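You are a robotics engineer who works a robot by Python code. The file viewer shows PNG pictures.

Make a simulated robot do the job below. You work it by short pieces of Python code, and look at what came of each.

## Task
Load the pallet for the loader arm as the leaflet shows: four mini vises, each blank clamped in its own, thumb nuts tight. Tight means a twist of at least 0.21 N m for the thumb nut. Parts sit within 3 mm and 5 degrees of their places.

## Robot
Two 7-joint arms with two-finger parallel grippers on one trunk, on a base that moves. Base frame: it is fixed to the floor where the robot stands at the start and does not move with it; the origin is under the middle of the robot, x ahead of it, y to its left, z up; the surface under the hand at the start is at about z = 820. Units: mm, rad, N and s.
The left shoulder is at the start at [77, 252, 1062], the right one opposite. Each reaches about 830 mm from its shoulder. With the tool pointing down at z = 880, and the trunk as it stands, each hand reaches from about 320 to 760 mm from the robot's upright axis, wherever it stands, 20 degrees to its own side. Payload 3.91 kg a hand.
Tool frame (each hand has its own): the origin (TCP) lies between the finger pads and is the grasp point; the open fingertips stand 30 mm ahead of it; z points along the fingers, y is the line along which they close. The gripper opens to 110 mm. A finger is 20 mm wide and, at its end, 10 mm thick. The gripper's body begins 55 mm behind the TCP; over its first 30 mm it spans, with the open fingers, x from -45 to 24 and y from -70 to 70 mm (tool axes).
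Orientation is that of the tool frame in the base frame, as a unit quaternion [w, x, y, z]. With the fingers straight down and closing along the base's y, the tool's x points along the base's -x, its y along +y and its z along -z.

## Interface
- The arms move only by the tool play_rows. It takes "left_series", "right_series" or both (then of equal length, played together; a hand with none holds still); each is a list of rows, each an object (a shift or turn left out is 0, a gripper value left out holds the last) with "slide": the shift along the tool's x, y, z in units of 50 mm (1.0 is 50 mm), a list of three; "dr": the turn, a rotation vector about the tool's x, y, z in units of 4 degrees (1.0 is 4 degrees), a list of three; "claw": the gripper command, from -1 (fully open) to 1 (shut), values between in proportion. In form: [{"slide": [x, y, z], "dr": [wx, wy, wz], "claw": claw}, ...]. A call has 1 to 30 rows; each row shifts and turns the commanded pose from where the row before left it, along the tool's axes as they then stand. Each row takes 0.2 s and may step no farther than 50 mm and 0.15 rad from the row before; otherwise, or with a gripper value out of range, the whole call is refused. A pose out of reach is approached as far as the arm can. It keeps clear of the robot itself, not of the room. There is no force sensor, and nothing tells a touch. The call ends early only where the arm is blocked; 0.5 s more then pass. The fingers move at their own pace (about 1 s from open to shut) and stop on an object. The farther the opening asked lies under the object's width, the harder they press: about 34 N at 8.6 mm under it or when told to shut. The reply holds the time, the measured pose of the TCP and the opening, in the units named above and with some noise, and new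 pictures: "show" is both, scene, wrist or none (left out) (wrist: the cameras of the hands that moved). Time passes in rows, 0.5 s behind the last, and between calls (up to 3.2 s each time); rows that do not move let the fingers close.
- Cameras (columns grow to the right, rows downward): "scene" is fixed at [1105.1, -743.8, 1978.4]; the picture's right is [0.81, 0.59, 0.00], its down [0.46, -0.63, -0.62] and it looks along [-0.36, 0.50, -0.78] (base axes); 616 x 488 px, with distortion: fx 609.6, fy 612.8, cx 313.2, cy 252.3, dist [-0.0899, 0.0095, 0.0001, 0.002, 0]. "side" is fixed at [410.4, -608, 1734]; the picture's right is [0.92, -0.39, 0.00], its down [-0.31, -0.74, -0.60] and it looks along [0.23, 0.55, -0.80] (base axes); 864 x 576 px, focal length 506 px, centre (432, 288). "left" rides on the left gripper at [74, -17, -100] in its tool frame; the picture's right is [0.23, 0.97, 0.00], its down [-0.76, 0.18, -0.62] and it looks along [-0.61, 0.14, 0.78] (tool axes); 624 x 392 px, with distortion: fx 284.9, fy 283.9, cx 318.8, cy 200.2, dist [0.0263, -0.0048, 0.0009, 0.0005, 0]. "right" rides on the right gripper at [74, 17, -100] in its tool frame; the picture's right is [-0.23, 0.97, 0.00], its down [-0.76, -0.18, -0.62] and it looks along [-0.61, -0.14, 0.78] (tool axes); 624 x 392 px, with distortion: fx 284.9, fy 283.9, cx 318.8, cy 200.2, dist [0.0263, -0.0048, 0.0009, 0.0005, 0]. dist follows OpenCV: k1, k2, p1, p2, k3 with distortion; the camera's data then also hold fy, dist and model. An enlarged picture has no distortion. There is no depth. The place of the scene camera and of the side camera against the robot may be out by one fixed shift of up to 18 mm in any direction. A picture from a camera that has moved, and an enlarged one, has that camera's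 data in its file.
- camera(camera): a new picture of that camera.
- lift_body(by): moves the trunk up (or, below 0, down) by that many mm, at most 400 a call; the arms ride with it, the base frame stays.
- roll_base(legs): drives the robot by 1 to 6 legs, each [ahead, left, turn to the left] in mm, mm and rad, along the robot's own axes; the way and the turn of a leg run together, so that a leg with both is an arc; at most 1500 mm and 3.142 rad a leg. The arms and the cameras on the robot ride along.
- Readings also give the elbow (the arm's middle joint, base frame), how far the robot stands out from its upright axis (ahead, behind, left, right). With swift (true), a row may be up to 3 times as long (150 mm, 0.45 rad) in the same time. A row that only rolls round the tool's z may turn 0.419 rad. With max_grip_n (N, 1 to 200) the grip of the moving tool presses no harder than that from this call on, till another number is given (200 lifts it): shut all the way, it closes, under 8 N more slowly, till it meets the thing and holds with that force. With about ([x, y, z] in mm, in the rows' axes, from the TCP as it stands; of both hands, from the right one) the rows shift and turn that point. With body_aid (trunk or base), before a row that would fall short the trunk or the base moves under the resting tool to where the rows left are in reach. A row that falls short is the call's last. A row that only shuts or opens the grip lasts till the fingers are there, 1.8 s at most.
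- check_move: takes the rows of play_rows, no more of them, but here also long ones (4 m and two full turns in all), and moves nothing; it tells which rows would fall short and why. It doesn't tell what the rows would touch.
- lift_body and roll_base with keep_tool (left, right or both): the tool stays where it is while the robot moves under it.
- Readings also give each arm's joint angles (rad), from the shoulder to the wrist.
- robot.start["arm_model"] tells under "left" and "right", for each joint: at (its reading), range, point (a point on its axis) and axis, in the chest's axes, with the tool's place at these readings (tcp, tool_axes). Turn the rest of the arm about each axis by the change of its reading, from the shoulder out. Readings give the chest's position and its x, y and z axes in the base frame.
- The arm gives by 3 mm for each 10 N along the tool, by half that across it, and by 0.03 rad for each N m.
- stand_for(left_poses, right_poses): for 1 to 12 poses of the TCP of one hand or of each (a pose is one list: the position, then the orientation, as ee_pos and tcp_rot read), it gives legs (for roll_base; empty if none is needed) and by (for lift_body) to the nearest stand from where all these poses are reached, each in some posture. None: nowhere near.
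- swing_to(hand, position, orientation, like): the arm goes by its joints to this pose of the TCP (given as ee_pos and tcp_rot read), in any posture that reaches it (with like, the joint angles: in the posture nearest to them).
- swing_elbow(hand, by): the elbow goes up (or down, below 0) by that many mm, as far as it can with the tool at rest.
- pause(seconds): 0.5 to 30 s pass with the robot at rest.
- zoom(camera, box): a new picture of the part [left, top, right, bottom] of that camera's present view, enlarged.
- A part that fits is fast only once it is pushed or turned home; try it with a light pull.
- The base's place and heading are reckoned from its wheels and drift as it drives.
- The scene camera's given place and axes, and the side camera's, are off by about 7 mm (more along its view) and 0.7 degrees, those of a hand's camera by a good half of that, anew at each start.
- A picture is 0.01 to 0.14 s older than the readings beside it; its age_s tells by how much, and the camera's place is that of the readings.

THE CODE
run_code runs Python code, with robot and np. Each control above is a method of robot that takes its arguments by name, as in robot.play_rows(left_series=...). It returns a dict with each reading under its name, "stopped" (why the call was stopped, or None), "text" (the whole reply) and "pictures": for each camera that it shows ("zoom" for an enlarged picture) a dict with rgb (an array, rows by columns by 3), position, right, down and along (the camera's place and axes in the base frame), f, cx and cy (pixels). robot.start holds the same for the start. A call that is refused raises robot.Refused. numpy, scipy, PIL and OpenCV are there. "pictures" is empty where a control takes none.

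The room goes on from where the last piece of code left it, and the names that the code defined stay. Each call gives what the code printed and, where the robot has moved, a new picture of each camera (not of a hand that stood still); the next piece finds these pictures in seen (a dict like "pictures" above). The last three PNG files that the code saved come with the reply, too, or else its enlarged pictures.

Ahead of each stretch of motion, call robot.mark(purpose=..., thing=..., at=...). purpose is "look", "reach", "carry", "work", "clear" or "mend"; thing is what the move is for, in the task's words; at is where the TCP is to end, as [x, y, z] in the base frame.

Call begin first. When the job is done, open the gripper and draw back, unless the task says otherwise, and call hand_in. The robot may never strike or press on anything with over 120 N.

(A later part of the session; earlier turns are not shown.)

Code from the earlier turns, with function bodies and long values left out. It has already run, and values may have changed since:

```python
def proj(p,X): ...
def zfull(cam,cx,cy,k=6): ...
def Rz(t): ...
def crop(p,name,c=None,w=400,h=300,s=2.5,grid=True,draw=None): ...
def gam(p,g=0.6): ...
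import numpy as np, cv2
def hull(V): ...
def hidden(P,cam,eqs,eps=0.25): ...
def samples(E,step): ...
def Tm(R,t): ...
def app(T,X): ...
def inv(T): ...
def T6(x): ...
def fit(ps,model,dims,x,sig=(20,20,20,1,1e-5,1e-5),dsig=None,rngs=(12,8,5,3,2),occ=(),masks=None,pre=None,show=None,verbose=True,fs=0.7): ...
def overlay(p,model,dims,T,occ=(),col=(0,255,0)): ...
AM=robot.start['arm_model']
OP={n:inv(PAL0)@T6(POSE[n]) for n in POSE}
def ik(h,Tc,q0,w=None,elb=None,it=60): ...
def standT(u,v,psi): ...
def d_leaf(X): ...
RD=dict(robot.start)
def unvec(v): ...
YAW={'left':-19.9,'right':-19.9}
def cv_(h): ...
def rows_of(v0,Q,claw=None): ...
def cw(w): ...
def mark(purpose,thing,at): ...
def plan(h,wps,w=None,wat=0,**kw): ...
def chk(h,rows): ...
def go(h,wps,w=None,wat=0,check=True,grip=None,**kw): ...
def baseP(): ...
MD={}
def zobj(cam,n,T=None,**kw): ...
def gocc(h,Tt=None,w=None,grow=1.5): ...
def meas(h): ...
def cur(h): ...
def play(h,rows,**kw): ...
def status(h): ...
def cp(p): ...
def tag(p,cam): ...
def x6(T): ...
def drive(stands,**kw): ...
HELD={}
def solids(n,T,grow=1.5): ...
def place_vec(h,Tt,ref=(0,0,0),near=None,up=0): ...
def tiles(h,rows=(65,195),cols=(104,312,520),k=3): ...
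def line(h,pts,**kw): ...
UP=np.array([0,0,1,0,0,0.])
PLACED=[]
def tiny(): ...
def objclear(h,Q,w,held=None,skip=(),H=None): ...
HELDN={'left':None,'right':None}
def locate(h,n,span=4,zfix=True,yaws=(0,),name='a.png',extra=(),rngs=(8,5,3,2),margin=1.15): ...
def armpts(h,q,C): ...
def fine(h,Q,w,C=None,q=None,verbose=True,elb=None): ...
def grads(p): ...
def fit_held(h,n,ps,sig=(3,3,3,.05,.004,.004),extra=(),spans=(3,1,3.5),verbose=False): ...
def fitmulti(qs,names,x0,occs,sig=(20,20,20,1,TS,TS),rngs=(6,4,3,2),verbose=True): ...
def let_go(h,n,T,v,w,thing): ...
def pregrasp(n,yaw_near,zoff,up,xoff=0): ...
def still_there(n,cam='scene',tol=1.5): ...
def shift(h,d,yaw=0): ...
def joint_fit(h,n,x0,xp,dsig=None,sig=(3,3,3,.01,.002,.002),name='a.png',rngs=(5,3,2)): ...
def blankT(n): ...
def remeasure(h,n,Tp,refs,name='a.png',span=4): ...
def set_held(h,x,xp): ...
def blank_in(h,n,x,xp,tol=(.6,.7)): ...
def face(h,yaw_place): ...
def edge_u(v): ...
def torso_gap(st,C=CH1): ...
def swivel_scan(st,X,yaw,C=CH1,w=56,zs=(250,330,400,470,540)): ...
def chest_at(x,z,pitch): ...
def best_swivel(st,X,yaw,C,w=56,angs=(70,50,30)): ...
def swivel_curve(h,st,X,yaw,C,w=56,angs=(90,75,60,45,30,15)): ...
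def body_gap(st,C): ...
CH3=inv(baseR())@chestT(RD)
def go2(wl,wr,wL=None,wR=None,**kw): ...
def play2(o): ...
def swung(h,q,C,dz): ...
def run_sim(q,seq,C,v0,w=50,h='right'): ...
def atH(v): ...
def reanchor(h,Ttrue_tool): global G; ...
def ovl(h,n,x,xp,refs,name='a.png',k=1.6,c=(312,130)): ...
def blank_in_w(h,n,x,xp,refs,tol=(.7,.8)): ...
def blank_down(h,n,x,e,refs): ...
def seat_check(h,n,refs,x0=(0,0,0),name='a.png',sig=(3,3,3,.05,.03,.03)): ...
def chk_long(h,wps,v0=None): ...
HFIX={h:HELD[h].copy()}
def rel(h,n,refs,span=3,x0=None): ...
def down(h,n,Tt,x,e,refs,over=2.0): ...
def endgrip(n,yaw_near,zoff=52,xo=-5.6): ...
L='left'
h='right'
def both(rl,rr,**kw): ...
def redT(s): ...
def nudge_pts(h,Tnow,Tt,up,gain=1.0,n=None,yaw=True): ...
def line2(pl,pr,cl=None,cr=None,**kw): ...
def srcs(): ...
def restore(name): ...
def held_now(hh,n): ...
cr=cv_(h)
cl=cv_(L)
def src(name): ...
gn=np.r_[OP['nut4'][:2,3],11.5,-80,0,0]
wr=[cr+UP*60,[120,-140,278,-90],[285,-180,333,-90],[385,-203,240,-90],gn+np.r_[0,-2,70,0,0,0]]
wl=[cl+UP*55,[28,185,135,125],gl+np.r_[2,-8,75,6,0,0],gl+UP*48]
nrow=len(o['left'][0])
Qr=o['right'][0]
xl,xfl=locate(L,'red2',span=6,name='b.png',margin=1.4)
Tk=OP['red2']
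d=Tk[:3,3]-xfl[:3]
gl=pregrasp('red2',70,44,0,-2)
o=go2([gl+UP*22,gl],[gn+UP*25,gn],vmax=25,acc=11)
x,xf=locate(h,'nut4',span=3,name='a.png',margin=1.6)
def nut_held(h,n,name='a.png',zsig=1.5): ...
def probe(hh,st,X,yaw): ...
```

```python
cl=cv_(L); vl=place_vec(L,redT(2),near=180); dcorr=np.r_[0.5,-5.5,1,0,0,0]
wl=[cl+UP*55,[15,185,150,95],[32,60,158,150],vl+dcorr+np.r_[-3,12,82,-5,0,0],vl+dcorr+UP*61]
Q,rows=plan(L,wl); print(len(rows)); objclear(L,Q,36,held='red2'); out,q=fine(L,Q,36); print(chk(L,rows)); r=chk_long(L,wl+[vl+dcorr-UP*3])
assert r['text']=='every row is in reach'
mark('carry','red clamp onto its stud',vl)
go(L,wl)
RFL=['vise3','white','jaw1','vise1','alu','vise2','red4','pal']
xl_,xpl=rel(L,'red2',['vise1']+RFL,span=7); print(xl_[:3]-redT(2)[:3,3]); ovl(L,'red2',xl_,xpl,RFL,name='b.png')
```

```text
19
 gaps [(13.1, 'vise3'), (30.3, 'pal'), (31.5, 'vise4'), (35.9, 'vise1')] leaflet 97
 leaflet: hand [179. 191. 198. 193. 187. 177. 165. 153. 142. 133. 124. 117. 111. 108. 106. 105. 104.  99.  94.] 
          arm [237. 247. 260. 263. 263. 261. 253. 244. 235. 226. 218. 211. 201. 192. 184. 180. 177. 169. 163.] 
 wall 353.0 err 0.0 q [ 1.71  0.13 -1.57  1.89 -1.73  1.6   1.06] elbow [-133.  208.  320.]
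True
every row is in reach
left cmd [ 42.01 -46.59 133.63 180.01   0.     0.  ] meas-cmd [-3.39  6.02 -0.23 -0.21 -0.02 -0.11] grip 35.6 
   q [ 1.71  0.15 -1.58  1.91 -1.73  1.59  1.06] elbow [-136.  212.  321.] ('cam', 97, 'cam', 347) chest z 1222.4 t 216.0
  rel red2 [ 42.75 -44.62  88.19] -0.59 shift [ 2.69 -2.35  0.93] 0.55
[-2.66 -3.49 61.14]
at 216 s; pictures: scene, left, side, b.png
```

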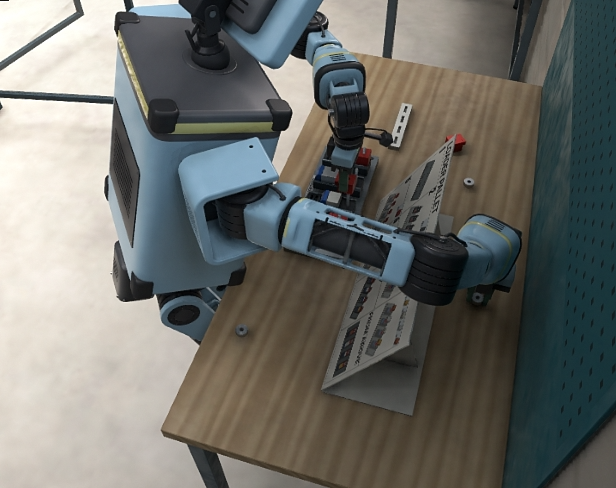

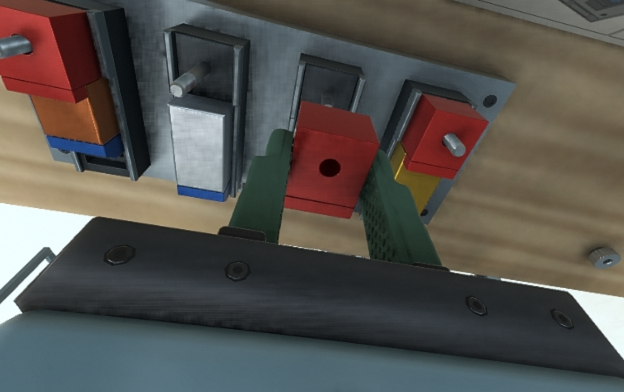

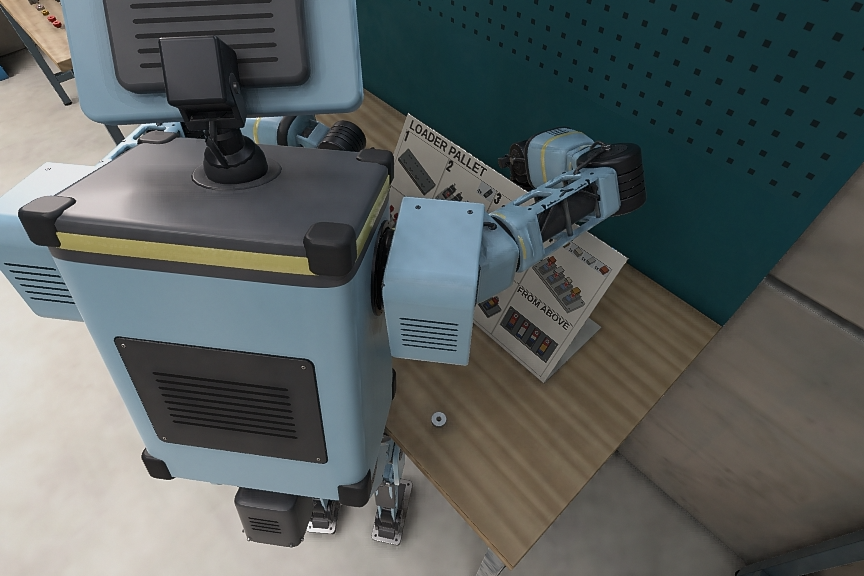

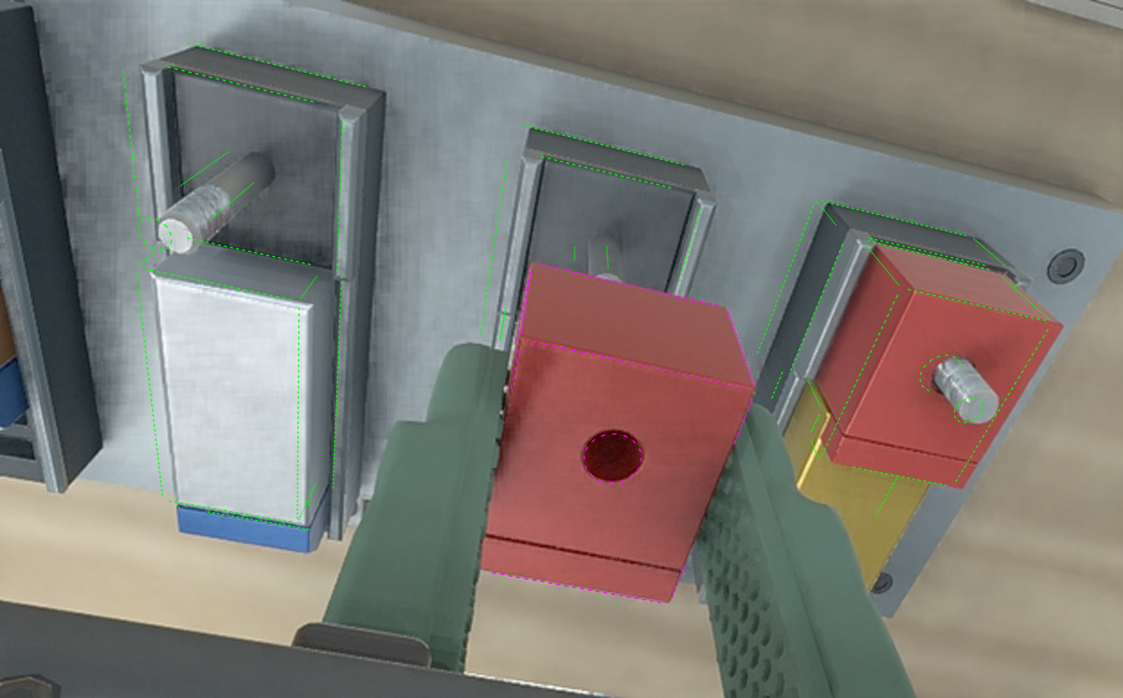

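```python
def search_all(p,names,x0,spans,step,occ):
    gx,gy=grads(p); Hh,Ww=gx.shape[:2]; PW=[];TG=[]
    for n_ in names:
        if n_=='pal': continue
        m,d=MD[n_]; T=T6(np.r_[x0[:3],0,0,0])@OP[n_]; cam=app(inv(T),p['position']); E,So=m(d,cam); idx,fr=samples(E,3.0); E=np.array(E,float)
        Pl=E[idx,0]*(1-fr[:,None])+E[idx,1]*fr[:,None]; vis=~hidden(Pl,cam,[hull(v) for v in So]); Pw=app(T,Pl)
        oc=list(occ)+[s for k in PLACED if k!=n_ and np.linalg.norm(OP[k][:2,3]-OP[n_][:2,3])<130 for s in solids(k,T6(np.r_[x0[:3],0,0,0])@OP[k],0.3)]
        vis&=~hidden(Pw,np.array(p['position']),oc,eps=0); vis&=((Pw-p['position'])@p['along'])>20
        if not vis.any(): continue
        Pw=Pw[vis]; dW=((E[idx,1]-E[idx,0])@T[:3,:3].T)[vis]; uv=np.atleast_2d(proj(p,Pw)); tg=np.atleast_2d(proj(p,Pw+dW*1e-3))-uv; tg/=np.linalg.norm(tg,axis=1,keepdims=True)+1e-12
        k=(uv[:,0]>15)&(uv[:,0]<Ww-15)&(uv[:,1]>15)&(uv[:,1]<Hh-15); PW.append(Pw[k]); TG.append(tg[k])
    Pw=np.vstack(PW); tg=np.vstack(TG)
    g_=np.stack(np.meshgrid(*[np.arange(-s,s+.01,step) if s else [0.] for s in spans],indexing='ij'),-1).reshape(-1,3); S=[]
    for c_ in range(0,len(g_),1000):
        gg=g_[c_:c_+1000]; uv=proj(p,(Pw[None]+gg[:,None]).reshape(-1,3)).reshape(len(gg),-1,2); i=np.round(uv).astype(int); i[...,0]=np.clip(i[...,0],0,Ww-1); i[...,1]=np.clip(i[...,1],0,Hh-1)
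        a=np.linalg.norm(-gx[i[...,1],i[...,0]]*tg[None,:,1:2]+gy[i[...,1],i[...,0]]*tg[None,:,0:1],axis=2); S.append(np.sqrt(np.minimum(a,120)).mean(1))
    S=np.concatenate(S); return np.array(x0[:3])+g_[S.argmax()]
def hand_fix(h,refs,span=4,occ=None,x0=None,zspan=3):
    occ=gocc(h) if occ is None else occ; s0=np.zeros(6); s0[:3]=cur(h)[:3,3]-meas(h)[:3,3] if x0 is None else x0
    s0[:3]=search_all(cp(tag(zfull(h,312,130,1.3),h)),refs,s0,(span,span,zspan),0.7,occ)
    return fitmulti([cp(p) for p in tiles(h)],refs,s0,occ,sig=(20,20,20,1,.001,.001),rngs=(6,4,3,2),verbose=False)
def rel(h,n,refs,span=4,x0=None):
    HELD[h]=HFIX[h].copy(); Tb=cur(h)@HELD[h]; xp=hand_fix(h,refs,span,gocc(h)+solids(n,Tb),x0)
    x=x6(inv(T6(xp))@Tb); x[4:]=0; print('  rel',n,x[:3],round(np.degrees(x[3]),2),'true-reading',app(inv(T6(xp)),cur(h)[:3,3])-meas(h)[:3,3]); return x,xp
RFL=['vise3','white','jaw1','vise1','alu','jaw2','vise2','red4','brass','pal']
xl_,xpl=rel(L,'red2',RFL,span=6); print(xl_[:3]-redT(2)[:3,3]); ovl(L,'red2',xl_,xpl,RFL,name='b.png')
```

```text
rel red2 [ 42.77 -41.23  88.51] -0.61 true-reading [ 0.2  -0.51 -0.3 ]
[-2.64 -0.1  61.46]
at 216 s; pictures: b.png
```

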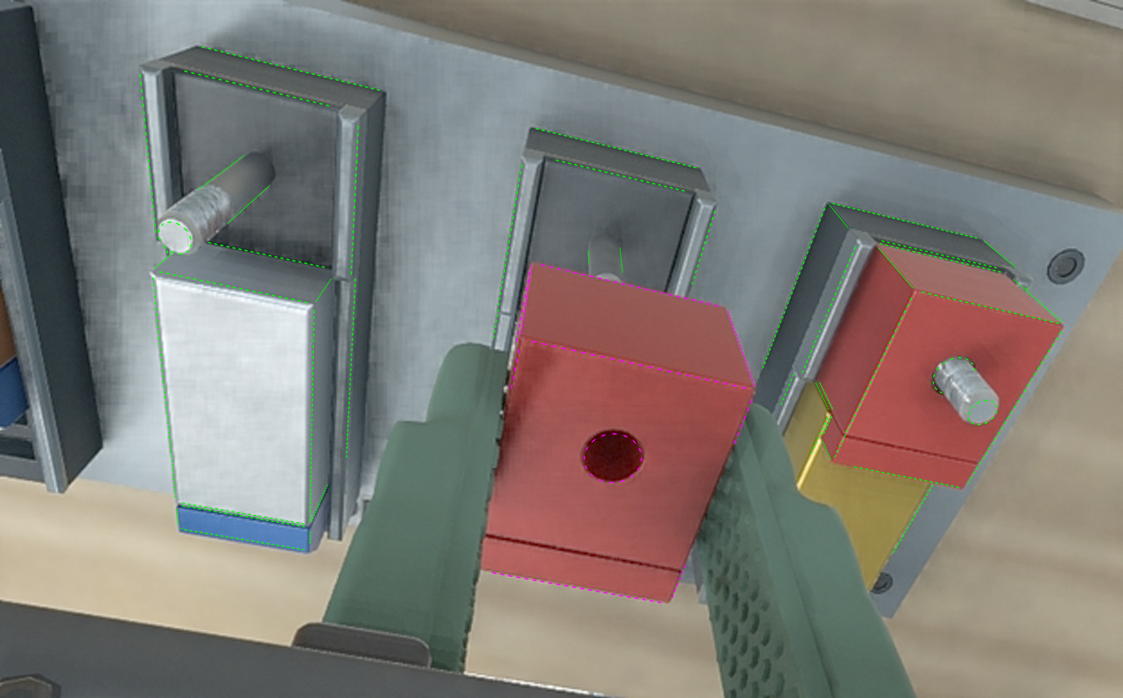

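```python
def red_in(h,n,s,x,refs):
    Tt=redT(s)
    for k in range(3):
        line(h,nudge_pts(h,T6(x),Tt,53.4 if k==0 else 52.6,n=3 if k==0 else 2,gain=1 if k==0 else .7))
        x,xp=rel(h,n,refs,span=2.5); e=x[:3]-Tt[:3,3]; print('  error',e)
        if np.hypot(*e[:2])<1.3: break
    else: raise Exception('not centred')
    c=cv_(h); d=np.r_[-e[:2]*.6,0,0,0,0]; dz=e[2]-45
    line(h,[c+d-UP*z*dz for z in(.12,.38,.7,1)])
    x,xp=rel(h,n,refs,span=2.5); e=x[:3]-Tt[:3,3]; print('  on the tip',e); _,xx=held_now(h,n)
    slip=np.linalg.norm(xx[:3]-(cur(h)@HFIX[h])[:3,3])
    if e[2]>47.2 or slip>1.6: raise Exception('did not go on')
    c=cv_(h); d=np.r_[-e[:2]*.6,0,0,0,0]; z0=e[2]-1.3
    line(h,[c+d-UP*z for z in np.array([.1,.27,.48,.68,.82,.91,.97,1])*(z0+2.0)])
    x,xp=rel(h,n,refs,span=2.5); e=x[:3]-Tt[:3,3]; print('  seat',e); held_now(h,n)
    return c+d-UP*(z0-.8),x,xp
vl,xl_,xpl=red_in(L,'red2',2,xl_,RFL); ovl(L,'red2',xl_,xpl,RFL,name='b.png')
```

```text
left cmd [ 41.51 -41.13 125.03 180.58   0.     0.  ] meas-cmd [ 1.91  1.48 -0.13 -0.33 -0.13 -0.09] grip 35.6 
   q [ 1.7   0.15 -1.59  1.89 -1.75  1.58  1.05] elbow [-136.  212.  319.] ('cam', 89, 'cam', 343) chest z 1222.4 t 216.9
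  rel red2 [ 46.54 -40.5   80.  ] -0.12 true-reading [-0.81 -0.72 -0.32]
  error [ 1.12  0.63 52.95]
left cmd [ 40.84 -41.51 117.08 180.58   0.     0.  ] meas-cmd [ 1.33  2.52  0.01 -0.33 -0.13 -0.09] grip 35.6 
   q [ 1.69  0.15 -1.6   1.89 -1.76  1.57  1.05] elbow [-137.  211.  312.] ('cam', 86, 'cam', 345) chest z 1222.4 t 218.1
  rel red2 [ 45.09 -41.21  71.09] -0.14 true-reading [-1.   -2.16 -1.43]
  on the tip [-0.32 -0.07 44.04]
  slip red2 [0.17 0.04 0.25] [-0.58  0.04  0.47]
left cmd [ 41.03 -41.47  72.34 180.58   0.     0.  ] meas-cmd [ 1.9   1.35  1.05 -0.33 -0.02 -0.11] grip 35.6 
   q [ 1.62  0.14 -1.67  1.85 -1.85  1.51  1.03] elbow [-142.  206.  292.] ('cam', 64, 'cam', 344) chest z 1222.5 t 219.9
  rel red2 [ 45.55 -40.57  28.72] -0.16 true-reading [-1.3  -0.42 -0.1 ]
  seat [0.13 0.56 1.67]
  slip red2 [0.45 0.06 0.43] [-0.61 -0.19  0.54]
at 220 s; pictures: scene, left, side, b.png
```

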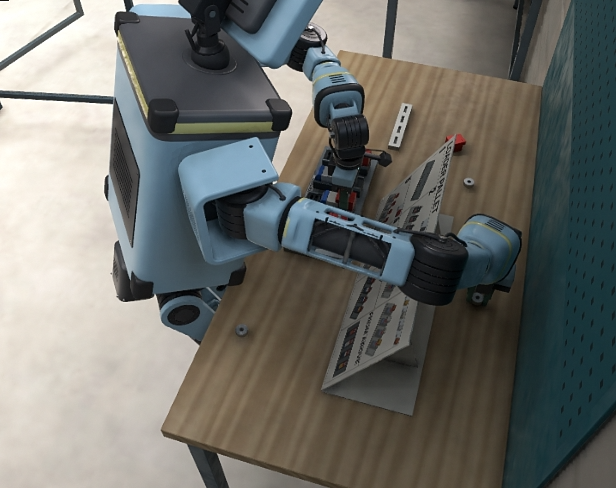

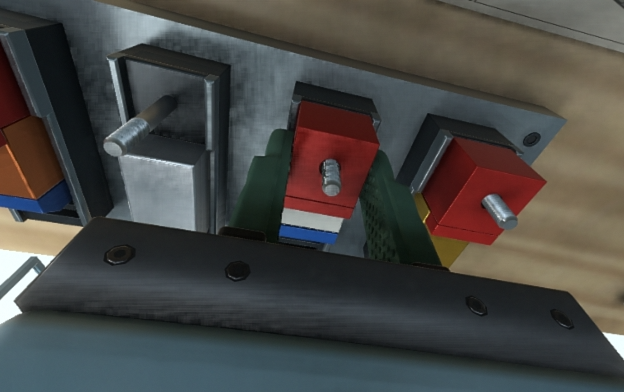

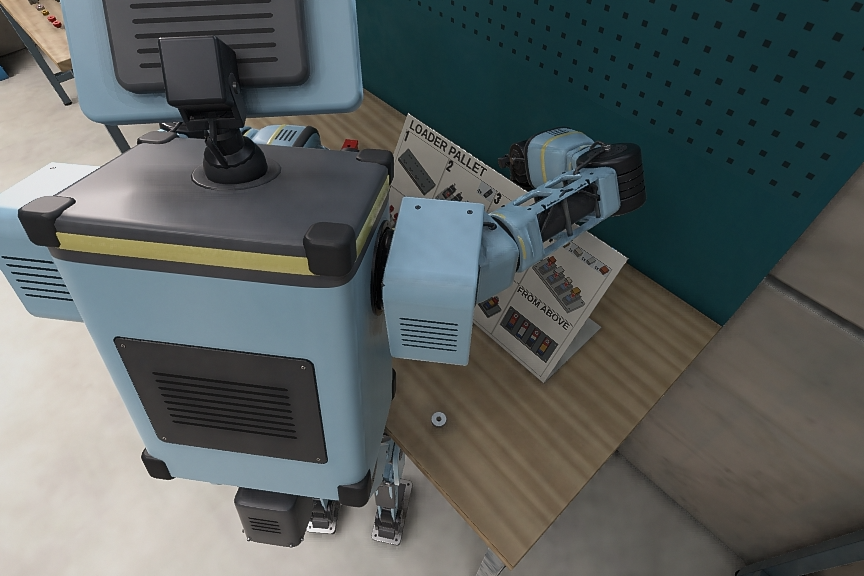

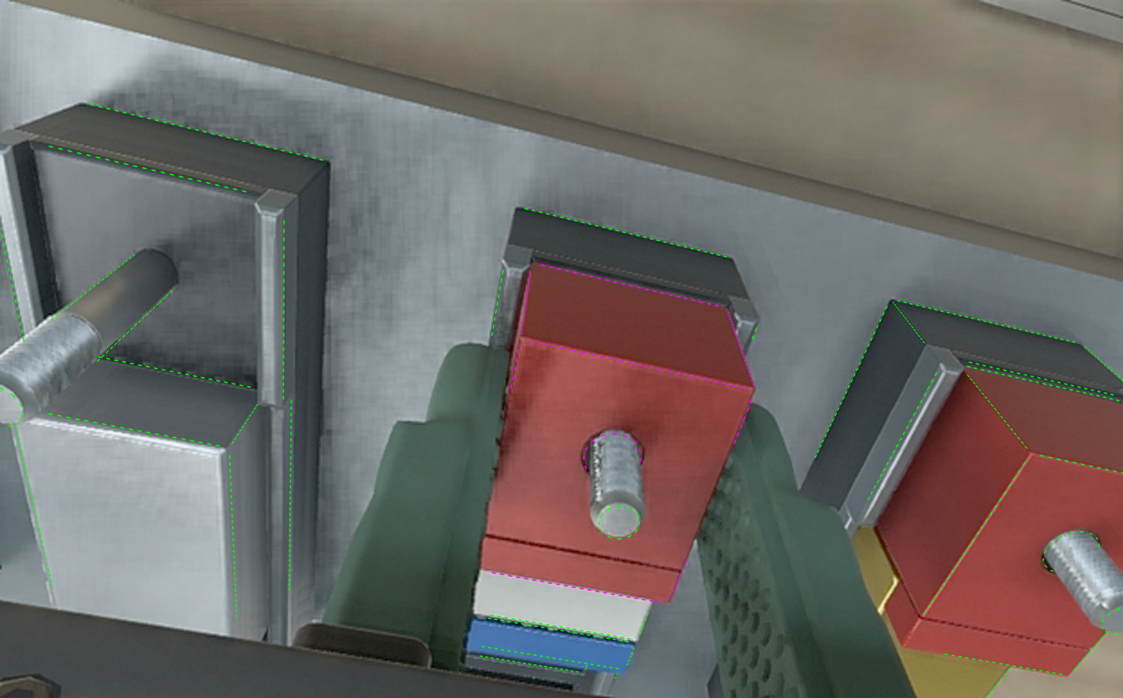

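```python
let_go(L,'red2',redT(2)@Tm(np.eye(3),[0,0,1.35]),vl,52,'red clamp')
x,xp=seat_check(L,'red2',RFL,x0=xpl[:3],name='b.png'); Tt_=app(inv(T6(xp)),cur(L)[:3,3]); shift(L,Tt_-cur(L)[:3,3])
cl=cv_(L); cr=cv_(h)
wl=[cl+UP*60,[55,60,150,160],[120,240,150,100]]
wr=[cr+UP*45,[385,-203,240,-90],[285,-185,342,-60],[130,-150,290,15],[48,-129,195,60],[44,-127,155,65]]
o=go2(wl,wr); print(len(o['left'][0]))
objclear(L,o['left'][0],52); objclear(h,o['right'][0],25,held='nut4'); out,q=fine(h,o['right'][0],27); out,q=fine(L,o['left'][0],52)
print(robot.check_move(left_series=o['left'][1][:30],right_series=o['right'][1][:30])['text'])
print(np.linalg.norm(o['left'][0][:,:3]-o['right'][0][:,:3],axis=1).round())
```

```text
released red2 52.0
  fit [ 46.57 -40.99  30.61] [ 0.13 -0.72  0.43]  | [(200, 0.23)]
  seat red2 [1.15 0.15 2.21] shift [-1.45 -0.95 -0.46]
29
 gaps [(7.9, 'white'), (8.1, 'red2'), (19.0, 'vise3'), (20.5, 'red4')] leaflet 87
 gaps [(45.0, 'vise2'), (61.0, 'red2'), (61.0, 'red4'), (61.9, 'vise3')] leaflet 55
 leaflet: hand [ 55.  60.  66.  69.  67.  71.  82.  61.  55.  62.  69.  70.  66.  63.  63.  68.  76.  88.  98. 103. 109. 115. 120. 124. 126. 124. 117. 107. 103.] 
          arm [ 27.  35.  50.  68.  94. 123. 153. 170. 178. 183. 186. 187. 187. 187. 187. 186. 185. 184. 183. 182. 180. 179. 174. 168. 160. 146. 129. 115. 107.] 
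 wall 46.0 err 0.0 q [ 2.04  0.55 -1.85  2.39 -1.61  1.33 -1.76] elbow [ 269. -326.  418.]
 leaflet: hand [ 68.  74.  84.  93.  96.  94.  92.  89.  88.  86.  86.  86.  86.  87.  89.  91.  94.  97. 100. 103. 106. 109. 113. 116. 118. 121. 123. 124. 124.] 
          arm [138. 144. 153. 162. 167. 168. 168. 169. 171. 174. 178. 179. 181. 184. 188. 193. 196. 198. 198. 199. 199. 200. 202. 203. 205. 207. 208. 207. 207.] 
 wall 318.0 err 0.0 q [ 1.8   0.36 -1.56  1.22 -1.63  1.54 -1.23] elbow [-188.  260.  352.]
every row is in reach
[391. 389. 387. 386. 390. 399. 408. 406. 401. 397. 392. 385. 380. 376. 372. 370. 368. 367. 366. 366. 367. 367. 368. 369. 370. 372. 372. 374. 375.]
at 221 s; pictures: scene, left, side, b.png
```

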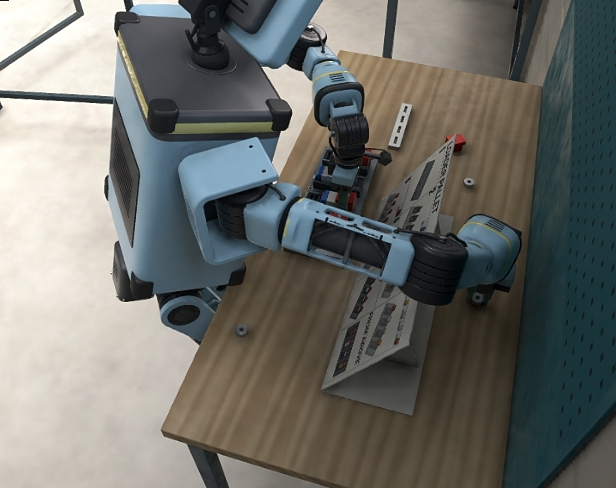

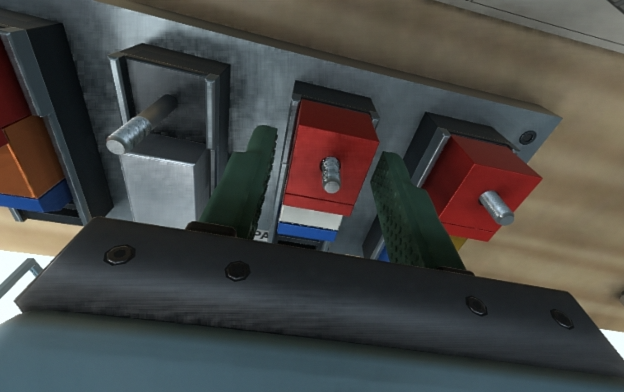

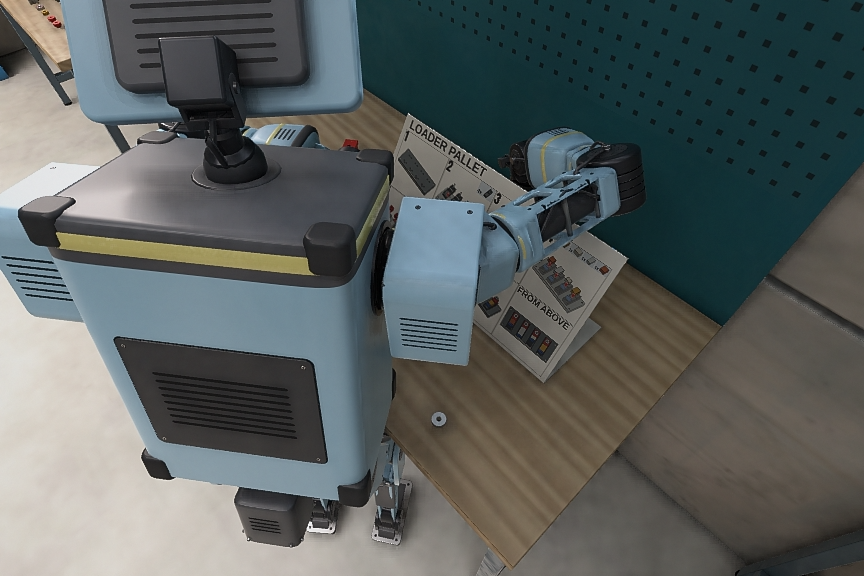

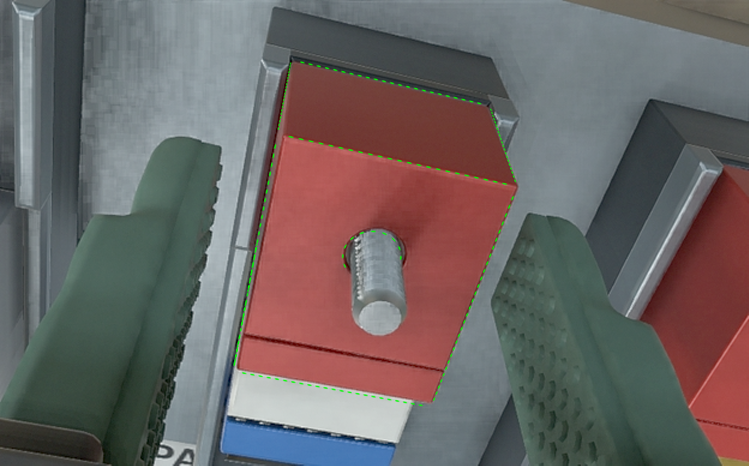

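```python
mark('carry','thumb nut to its stud',[44,-127,155])
play2(o)
H=(-300,-80,-7)
# the way of the base: check the body's gap to the table and the arms' postures
B0=baseP(); qr=np.array(RD['right_joint angles']); ql=np.array(RD['left_joint angles'])
src('_drive')
for t in np.linspace(0,1,7):
    st=B0+(np.array(H)-B0)*t; Cc=standT(*st)@CH3
    qr,er_=ik(h,inv(Cc)@cur(h),qr,it=30); ql,el_=ik(L,inv(Cc)@cur(L),ql,it=30)
    print(st.round(),round(body_gap(st,CH3)),qr,ql,round(er_,1),round(el_,1),round(d_leaf(armpts(h,qr,Cc)).min()))
tiny()
```

```text
left cmd [120. 240. 150. 100.   0.   0.] meas-cmd [ 0.65  2.5  -2.31  0.1  -0.18 -0.15] grip 52.0 
   q [ 1.79  0.36 -1.55  1.21 -1.63  1.53 -1.24] elbow [-188.  262.  352.] ('cam', 130, 'body', 315) chest z 1222.4 t 226.7
right cmd [  44. -127.  155.   65.    0.    0.] meas-cmd [ 2.82  4.76 -2.21 -0.16 -0.04  0.11] grip 24.9 
   q [ 2.05  0.54 -1.87  2.37 -1.6   1.32 -1.77] elbow [ 269. -324.  421.] ('elbow', 95, 'elbow', 167) chest z 1222.4 t 226.7
None
[-244. -234.   40.] 29 [ 2.05  0.54 -1.86  2.39 -1.61  1.32 -1.75] [ 1.79  0.36 -1.56  1.21 -1.63  1.54 -1.24] 0.0 0.0 109
[-253. -208.   32.] 58 [ 2.05  0.5  -1.85  2.34 -1.59  1.32 -1.88] [ 1.79  0.54 -1.56  1.43 -1.63  1.54 -1.07] 0.0 0.0 115
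[-262. -182.   24.] 89 [ 2.04  0.45 -1.85  2.3  -1.58  1.32 -2.03] [ 1.78  0.71 -1.55  1.61 -1.64  1.53 -0.93] 0.0 0.0 123
[-272. -157.   16.] 119 [ 2.04  0.41 -1.84  2.24 -1.57  1.32 -2.18] [ 1.77  0.88 -1.55  1.77 -1.64  1.53 -0.79] 0.0 0.0 133
[-281. -131.    9.] 151 [ 2.03  0.36 -1.83  2.17 -1.56  1.32 -2.33] [ 1.77  1.03 -1.55  1.91 -1.64  1.52 -0.67] 0.0 0.0 145
[-291. -106.    1.] 182 [ 2.02  0.31 -1.81  2.09 -1.54  1.33 -2.5 ] [ 1.76  1.18 -1.55  2.03 -1.64  1.51 -0.57] 0.0 0.0 158
[-300.  -80.   -7.] 185 [ 2.01  0.25 -1.8   2.   -1.53  1.34 -2.66] [ 1.75  1.33 -1.56  2.13 -1.65  1.5  -0.47] 0.0 0.0 166
at 227 s; pictures: scene, right, left, side, z.png
```

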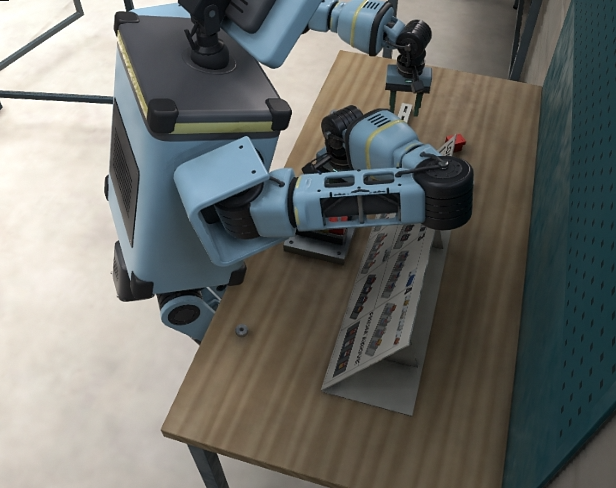

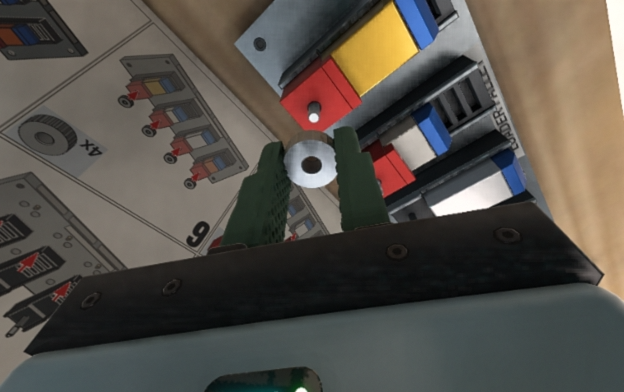

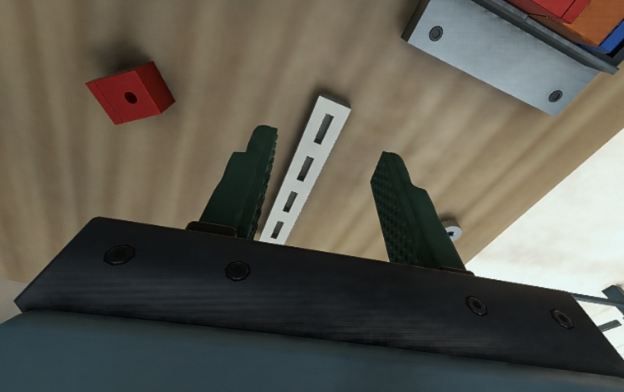

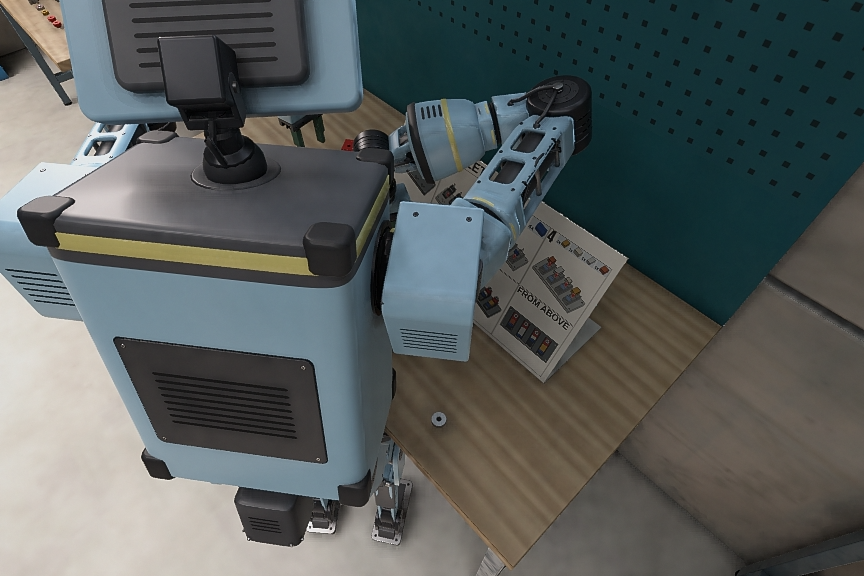

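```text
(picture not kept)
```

```python
mark('reach','last red clamp',[264,305,23])
r=drive([H],keep_tool='both'); print(r['stopped'],baseP())
```

```text
legs [[-10.74 167.92  -0.82]] now [-296.12  -78.95   -7.29]
left cmd [120. 240. 150. 100.   0.   0.] meas-cmd [ 4.1  -0.02 -1.61 -0.31 -0.43 -0.21] grip 52.0 
   q [ 1.73  1.34 -1.53  2.13 -1.65  1.5  -0.48] elbow [-84. 467. 362.] ('cam', 127, 'wrist', 308) chest z 1222.3 t 233.9
right cmd [  44. -127.  155.   65.    0.    0.] meas-cmd [ 4.86  1.58 -1.21 -0.49  0.15 -0.06] grip 24.9 
   q [ 2.01  0.24 -1.8   1.98 -1.52  1.34 -2.67] elbow [  27. -427.  410.] ('finger', 103, 'fore', 376) chest z 1222.3 t 233.9
None [-296.12  -78.95   -7.29]
at 234 s; pictures: scene, left, side
```

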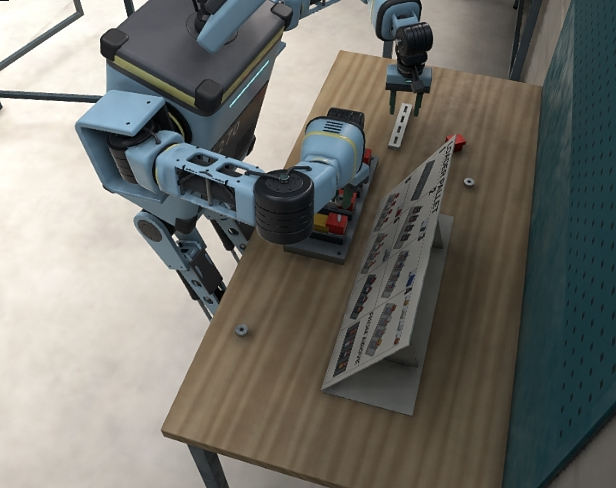

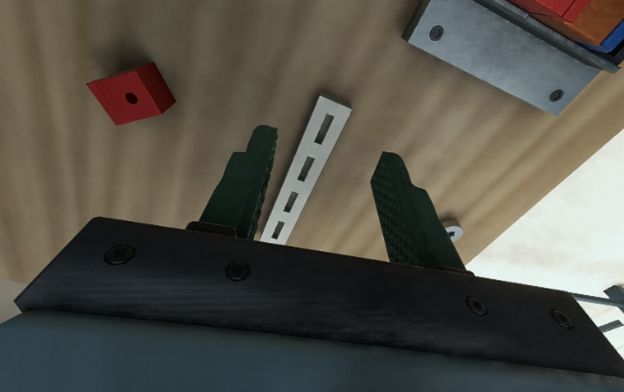

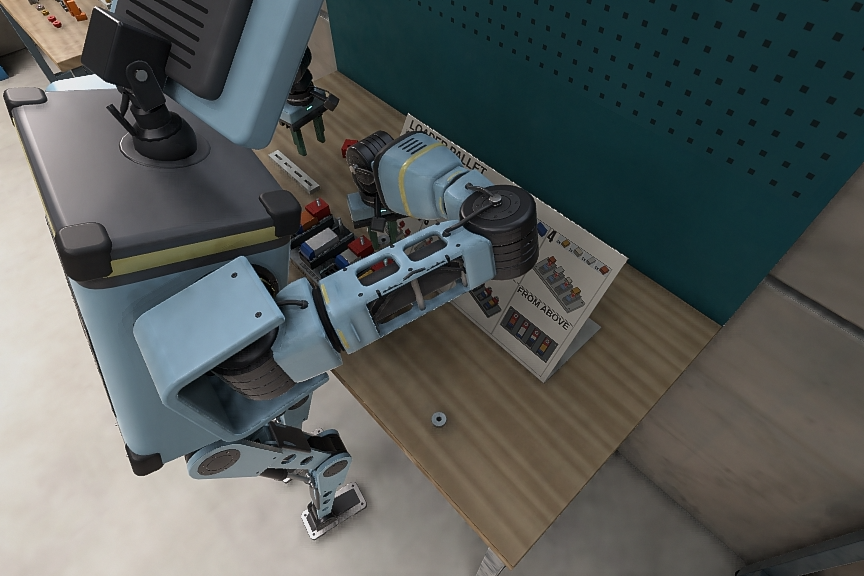

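```python
RFR=['red4','brass','jaw0','vise2','vise3','white','jaw1','red2','pal']
xp=hand_fix(h,RFR,span=9,occ=gocc(h)+solids('nut4',cur(h)@HELD[h])); print(xp[:3],np.degrees(xp[3:]))
Tt_=cur(h).copy(); Tt_[:3,3]=app(inv(T6(xp)),cur(h)[:3,3]); reanchor(h,Tt_)
ovl(h,'nut4',x6(cur(h)@HELD[h]),xp*np.r_[0,0,0,0,0,0],RFR,name='a.png')
shift(L,meas(L)[:3,3]-cur(L)[:3,3])
xl,xfl=locate(L,'red3',span=9,name='b.png',margin=1.5)
gl=pregrasp('red3',36,44,0,-2); print(gl)
wl=[[200,280,135,62],gl+np.r_[-5,-2,72,3,0,0],gl+UP*48]
Q,rows=plan(L,wl); print(len(rows)); objclear(L,Q,52); out,q=fine(L,Q,52)
```

```text
[-2.29 -3.14 -0.12] [ 0.25 -0.04 -0.1 ]
 G shift [-2.82  1.25  1.15] base [-298.94  -77.7    -7.29]
  fit [263.28 310.79 -21.76] [-143.44   -0.13    0.06]  | [(229, 0.28)]
  locate red3 z fixed [-0.04  5.92 -0.  ] 0.19  z free [ 0.31  6.41 -0.78]
[264.58 305.57  23.03  36.38   0.     0.  ]
11
 gaps [(30.5, 'red3'), (86.0, 'red1'), (91.8, 'nut3'), (118.8, 'pal')] leaflet 183
 leaflet: hand [125. 125. 126. 128. 132. 137. 144. 152. 161. 165. 166.] 
          arm [222. 220. 214. 210. 207. 205. 206. 208. 211. 209. 208.] 
 wall 181.0 err 0.0 q [ 1.64  1.06 -1.58  1.4  -1.65  1.34 -2.03] elbow [-14. 417. 332.]
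at 234 s; pictures: a.png, b.png
```

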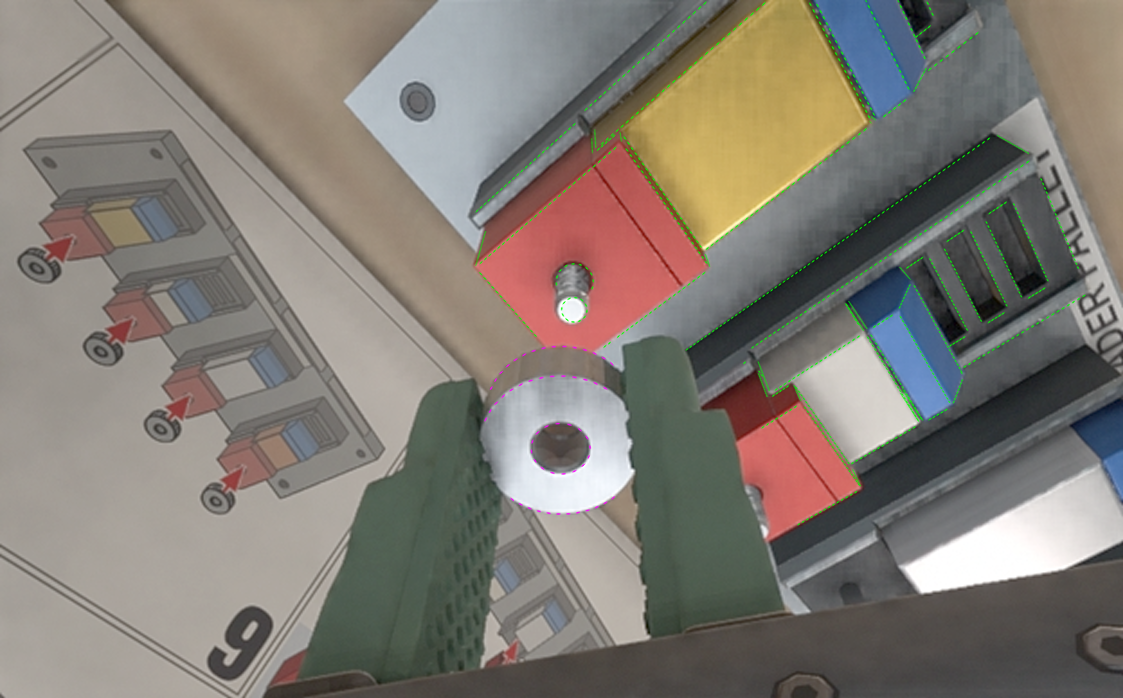

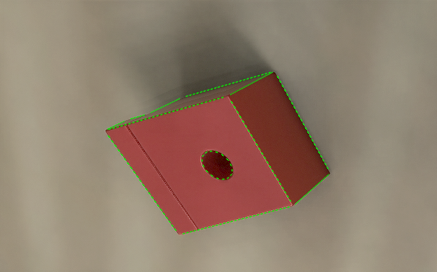

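```python
OP['red3']=Tm(Rz(xfl[3]),[xfl[0],xfl[1]-.3,-21.5]); gl=pregrasp('red3',36,44,0,-2)
wl=[[200,285,135,62],gl+np.r_[-3,-1,72,2,0,0],gl+UP*30,gl]
Q,rows=plan(L,wl); objclear(L,Q,55)
go(L,wl,w=55,wat=0)
xl,xfl=locate(L,'red3',span=5,name='b.png',margin=1.2); print((inv(cur(L))@T6(xfl))[:3,3])
```

```text
gaps [(9.7, 'red3'), (84.5, 'nut3'), (85.9, 'red1'), (118.9, 'pal')] leaflet 186
left cmd [264.89 311.68  22.5   36.56   0.     0.  ] meas-cmd [-1.87 -1.47  0.64 -0.15 -0.7   0.01] grip 54.9 
   q [ 1.53  1.02 -1.57  1.32 -1.66  1.25 -2.07] elbow [-12. 406. 312.] ('cam', 172, 'wrist', 177) chest z 1222.9 t 236.8
  fit [265.36 309.12 -21.41] [-143.51   -0.01    0.12]  | [(233, 0.36)]
  locate red3 z fixed [ 2.15 -1.32  0.  ] -0.04  z free [ 2.08 -1.37  0.09]
[ 1.15 -2.34 43.91]
at 237 s; pictures: scene, left, side, b.png
```

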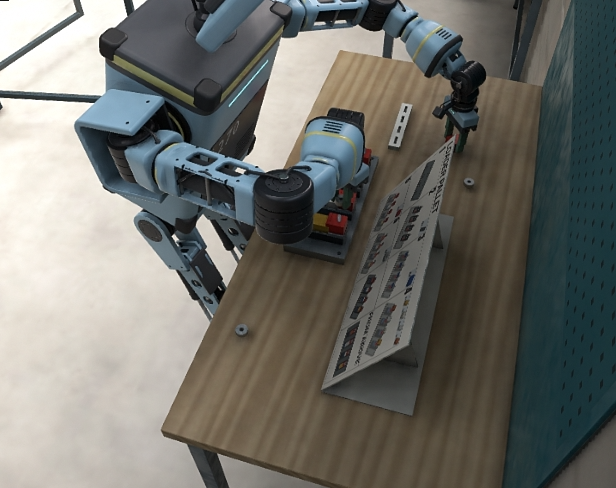

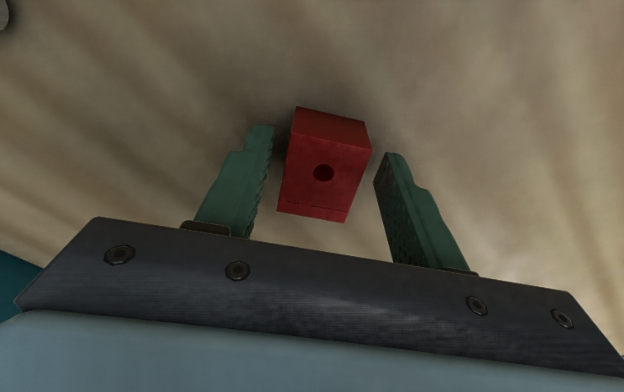

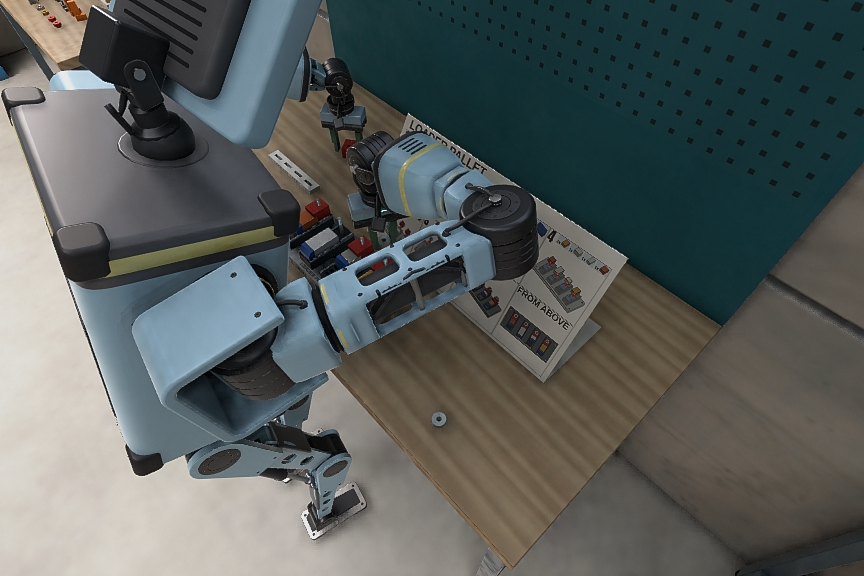

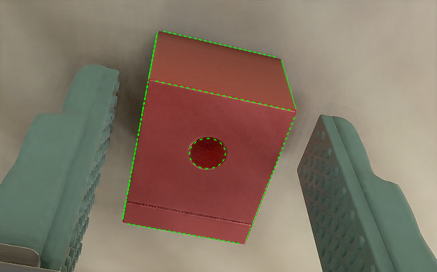

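```python
play(L,[{'slide':[0,-1.8/50,0],'claw':1.0},{'claw':1.0}]); status(L)
HELD[L]=inv(cur(L))@T6(xfl); HELD[L][1,3]=0; HELDN[L]='red3'
assert abs(RD['left_grip_width']-35.6)<1
xv=fit_held(L,'red3',[zobj(L,'red3',cur(L)@HELD[L],margin=1.3,kmax=4.5)],sig=(2,2,2,.02,.01,.01),spans=(3,2,3)); HFIX[L]=HELD[L].copy()
shift(L,meas(L)[:3,3]-cur(L)[:3,3])
cl=cv_(L); vl=place_vec(L,redT(1),near=180)
wl=[cl+UP*50,[190,255,140,70],[80,120,158,150],vl+np.r_[3,12,82,-5,0,0],vl+UP*61]
Q,rows=plan(L,wl); print(len(rows)); objclear(L,Q,36,held='red3'); out,q=fine(L,Q,36); r=chk_long(L,wl+[vl-UP*3])
assert r['text']=='every row is in reach'
mark('carry','red clamp onto its stud',vl)
go(L,wl)
RFL=['vise1','alu','jaw2','vise4','red1','copper','jaw3','vise3','red2','white','jaw1','pal']
xl_,xpl=rel(L,'red3',RFL,span=6); print(xl_[:3]-redT(1)[:3,3]); ovl(L,'red3',xl_,xpl,RFL,name='b.png')
```

```text
left cmd [265.96 310.24  22.5   36.56   0.     0.  ] meas-cmd [-0.53 -1.85 -0.06 -0.15 -0.57 -0.08] grip 35.9 
   q [ 1.54  1.01 -1.57  1.31 -1.66  1.25 -2.07] elbow [-10. 409. 310.] ('cam', 171, 'wrist', 175) chest z 1222.9 t 237.5
  held red3 [ 0.5   0.13 45.27] yaw -0.1 tilt [-0.15 -0.21] score 122 146
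23
 gaps [(12.1, 'vise1'), (34.4, 'vise4'), (41.0, 'alu'), (41.6, 'red1')] leaflet 97
 leaflet: hand [169. 169. 160. 146. 133. 122. 113. 104.  97.  91.  87.  84.  82.  82.  83.  84.  87.  89.  92.  96.  99.  95.  91.] 
          arm [209. 210. 210. 202. 196. 192. 190. 188. 188. 189. 186. 182. 177. 173. 171. 169. 164. 160. 158. 160. 162. 159. 155.] 
 wall 180.0 err 0.0 q [ 1.64  0.79 -1.52  2.32 -1.76  1.6   1.65] elbow [ 41. 350. 321.]
every row is in reach
left cmd [ 44.96  41.11 133.32 180.07   0.     0.  ] meas-cmd [-1.25  2.53  4.12 -0.38 -0.27 -0.19] grip 35.9 
   q [ 1.69  0.81 -1.55  2.34 -1.74  1.58  1.66] elbow [ 41. 353. 330.] ('cam', 96, 'cam', 344) chest z 1219.4 t 242.6
  rel red3 [45.16 43.49 88.92] -0.55 true-reading [ 0.81  0.12 -3.25]
[-0.3   2.5  61.87]
at 243 s; pictures: scene, left, side, b.png
```

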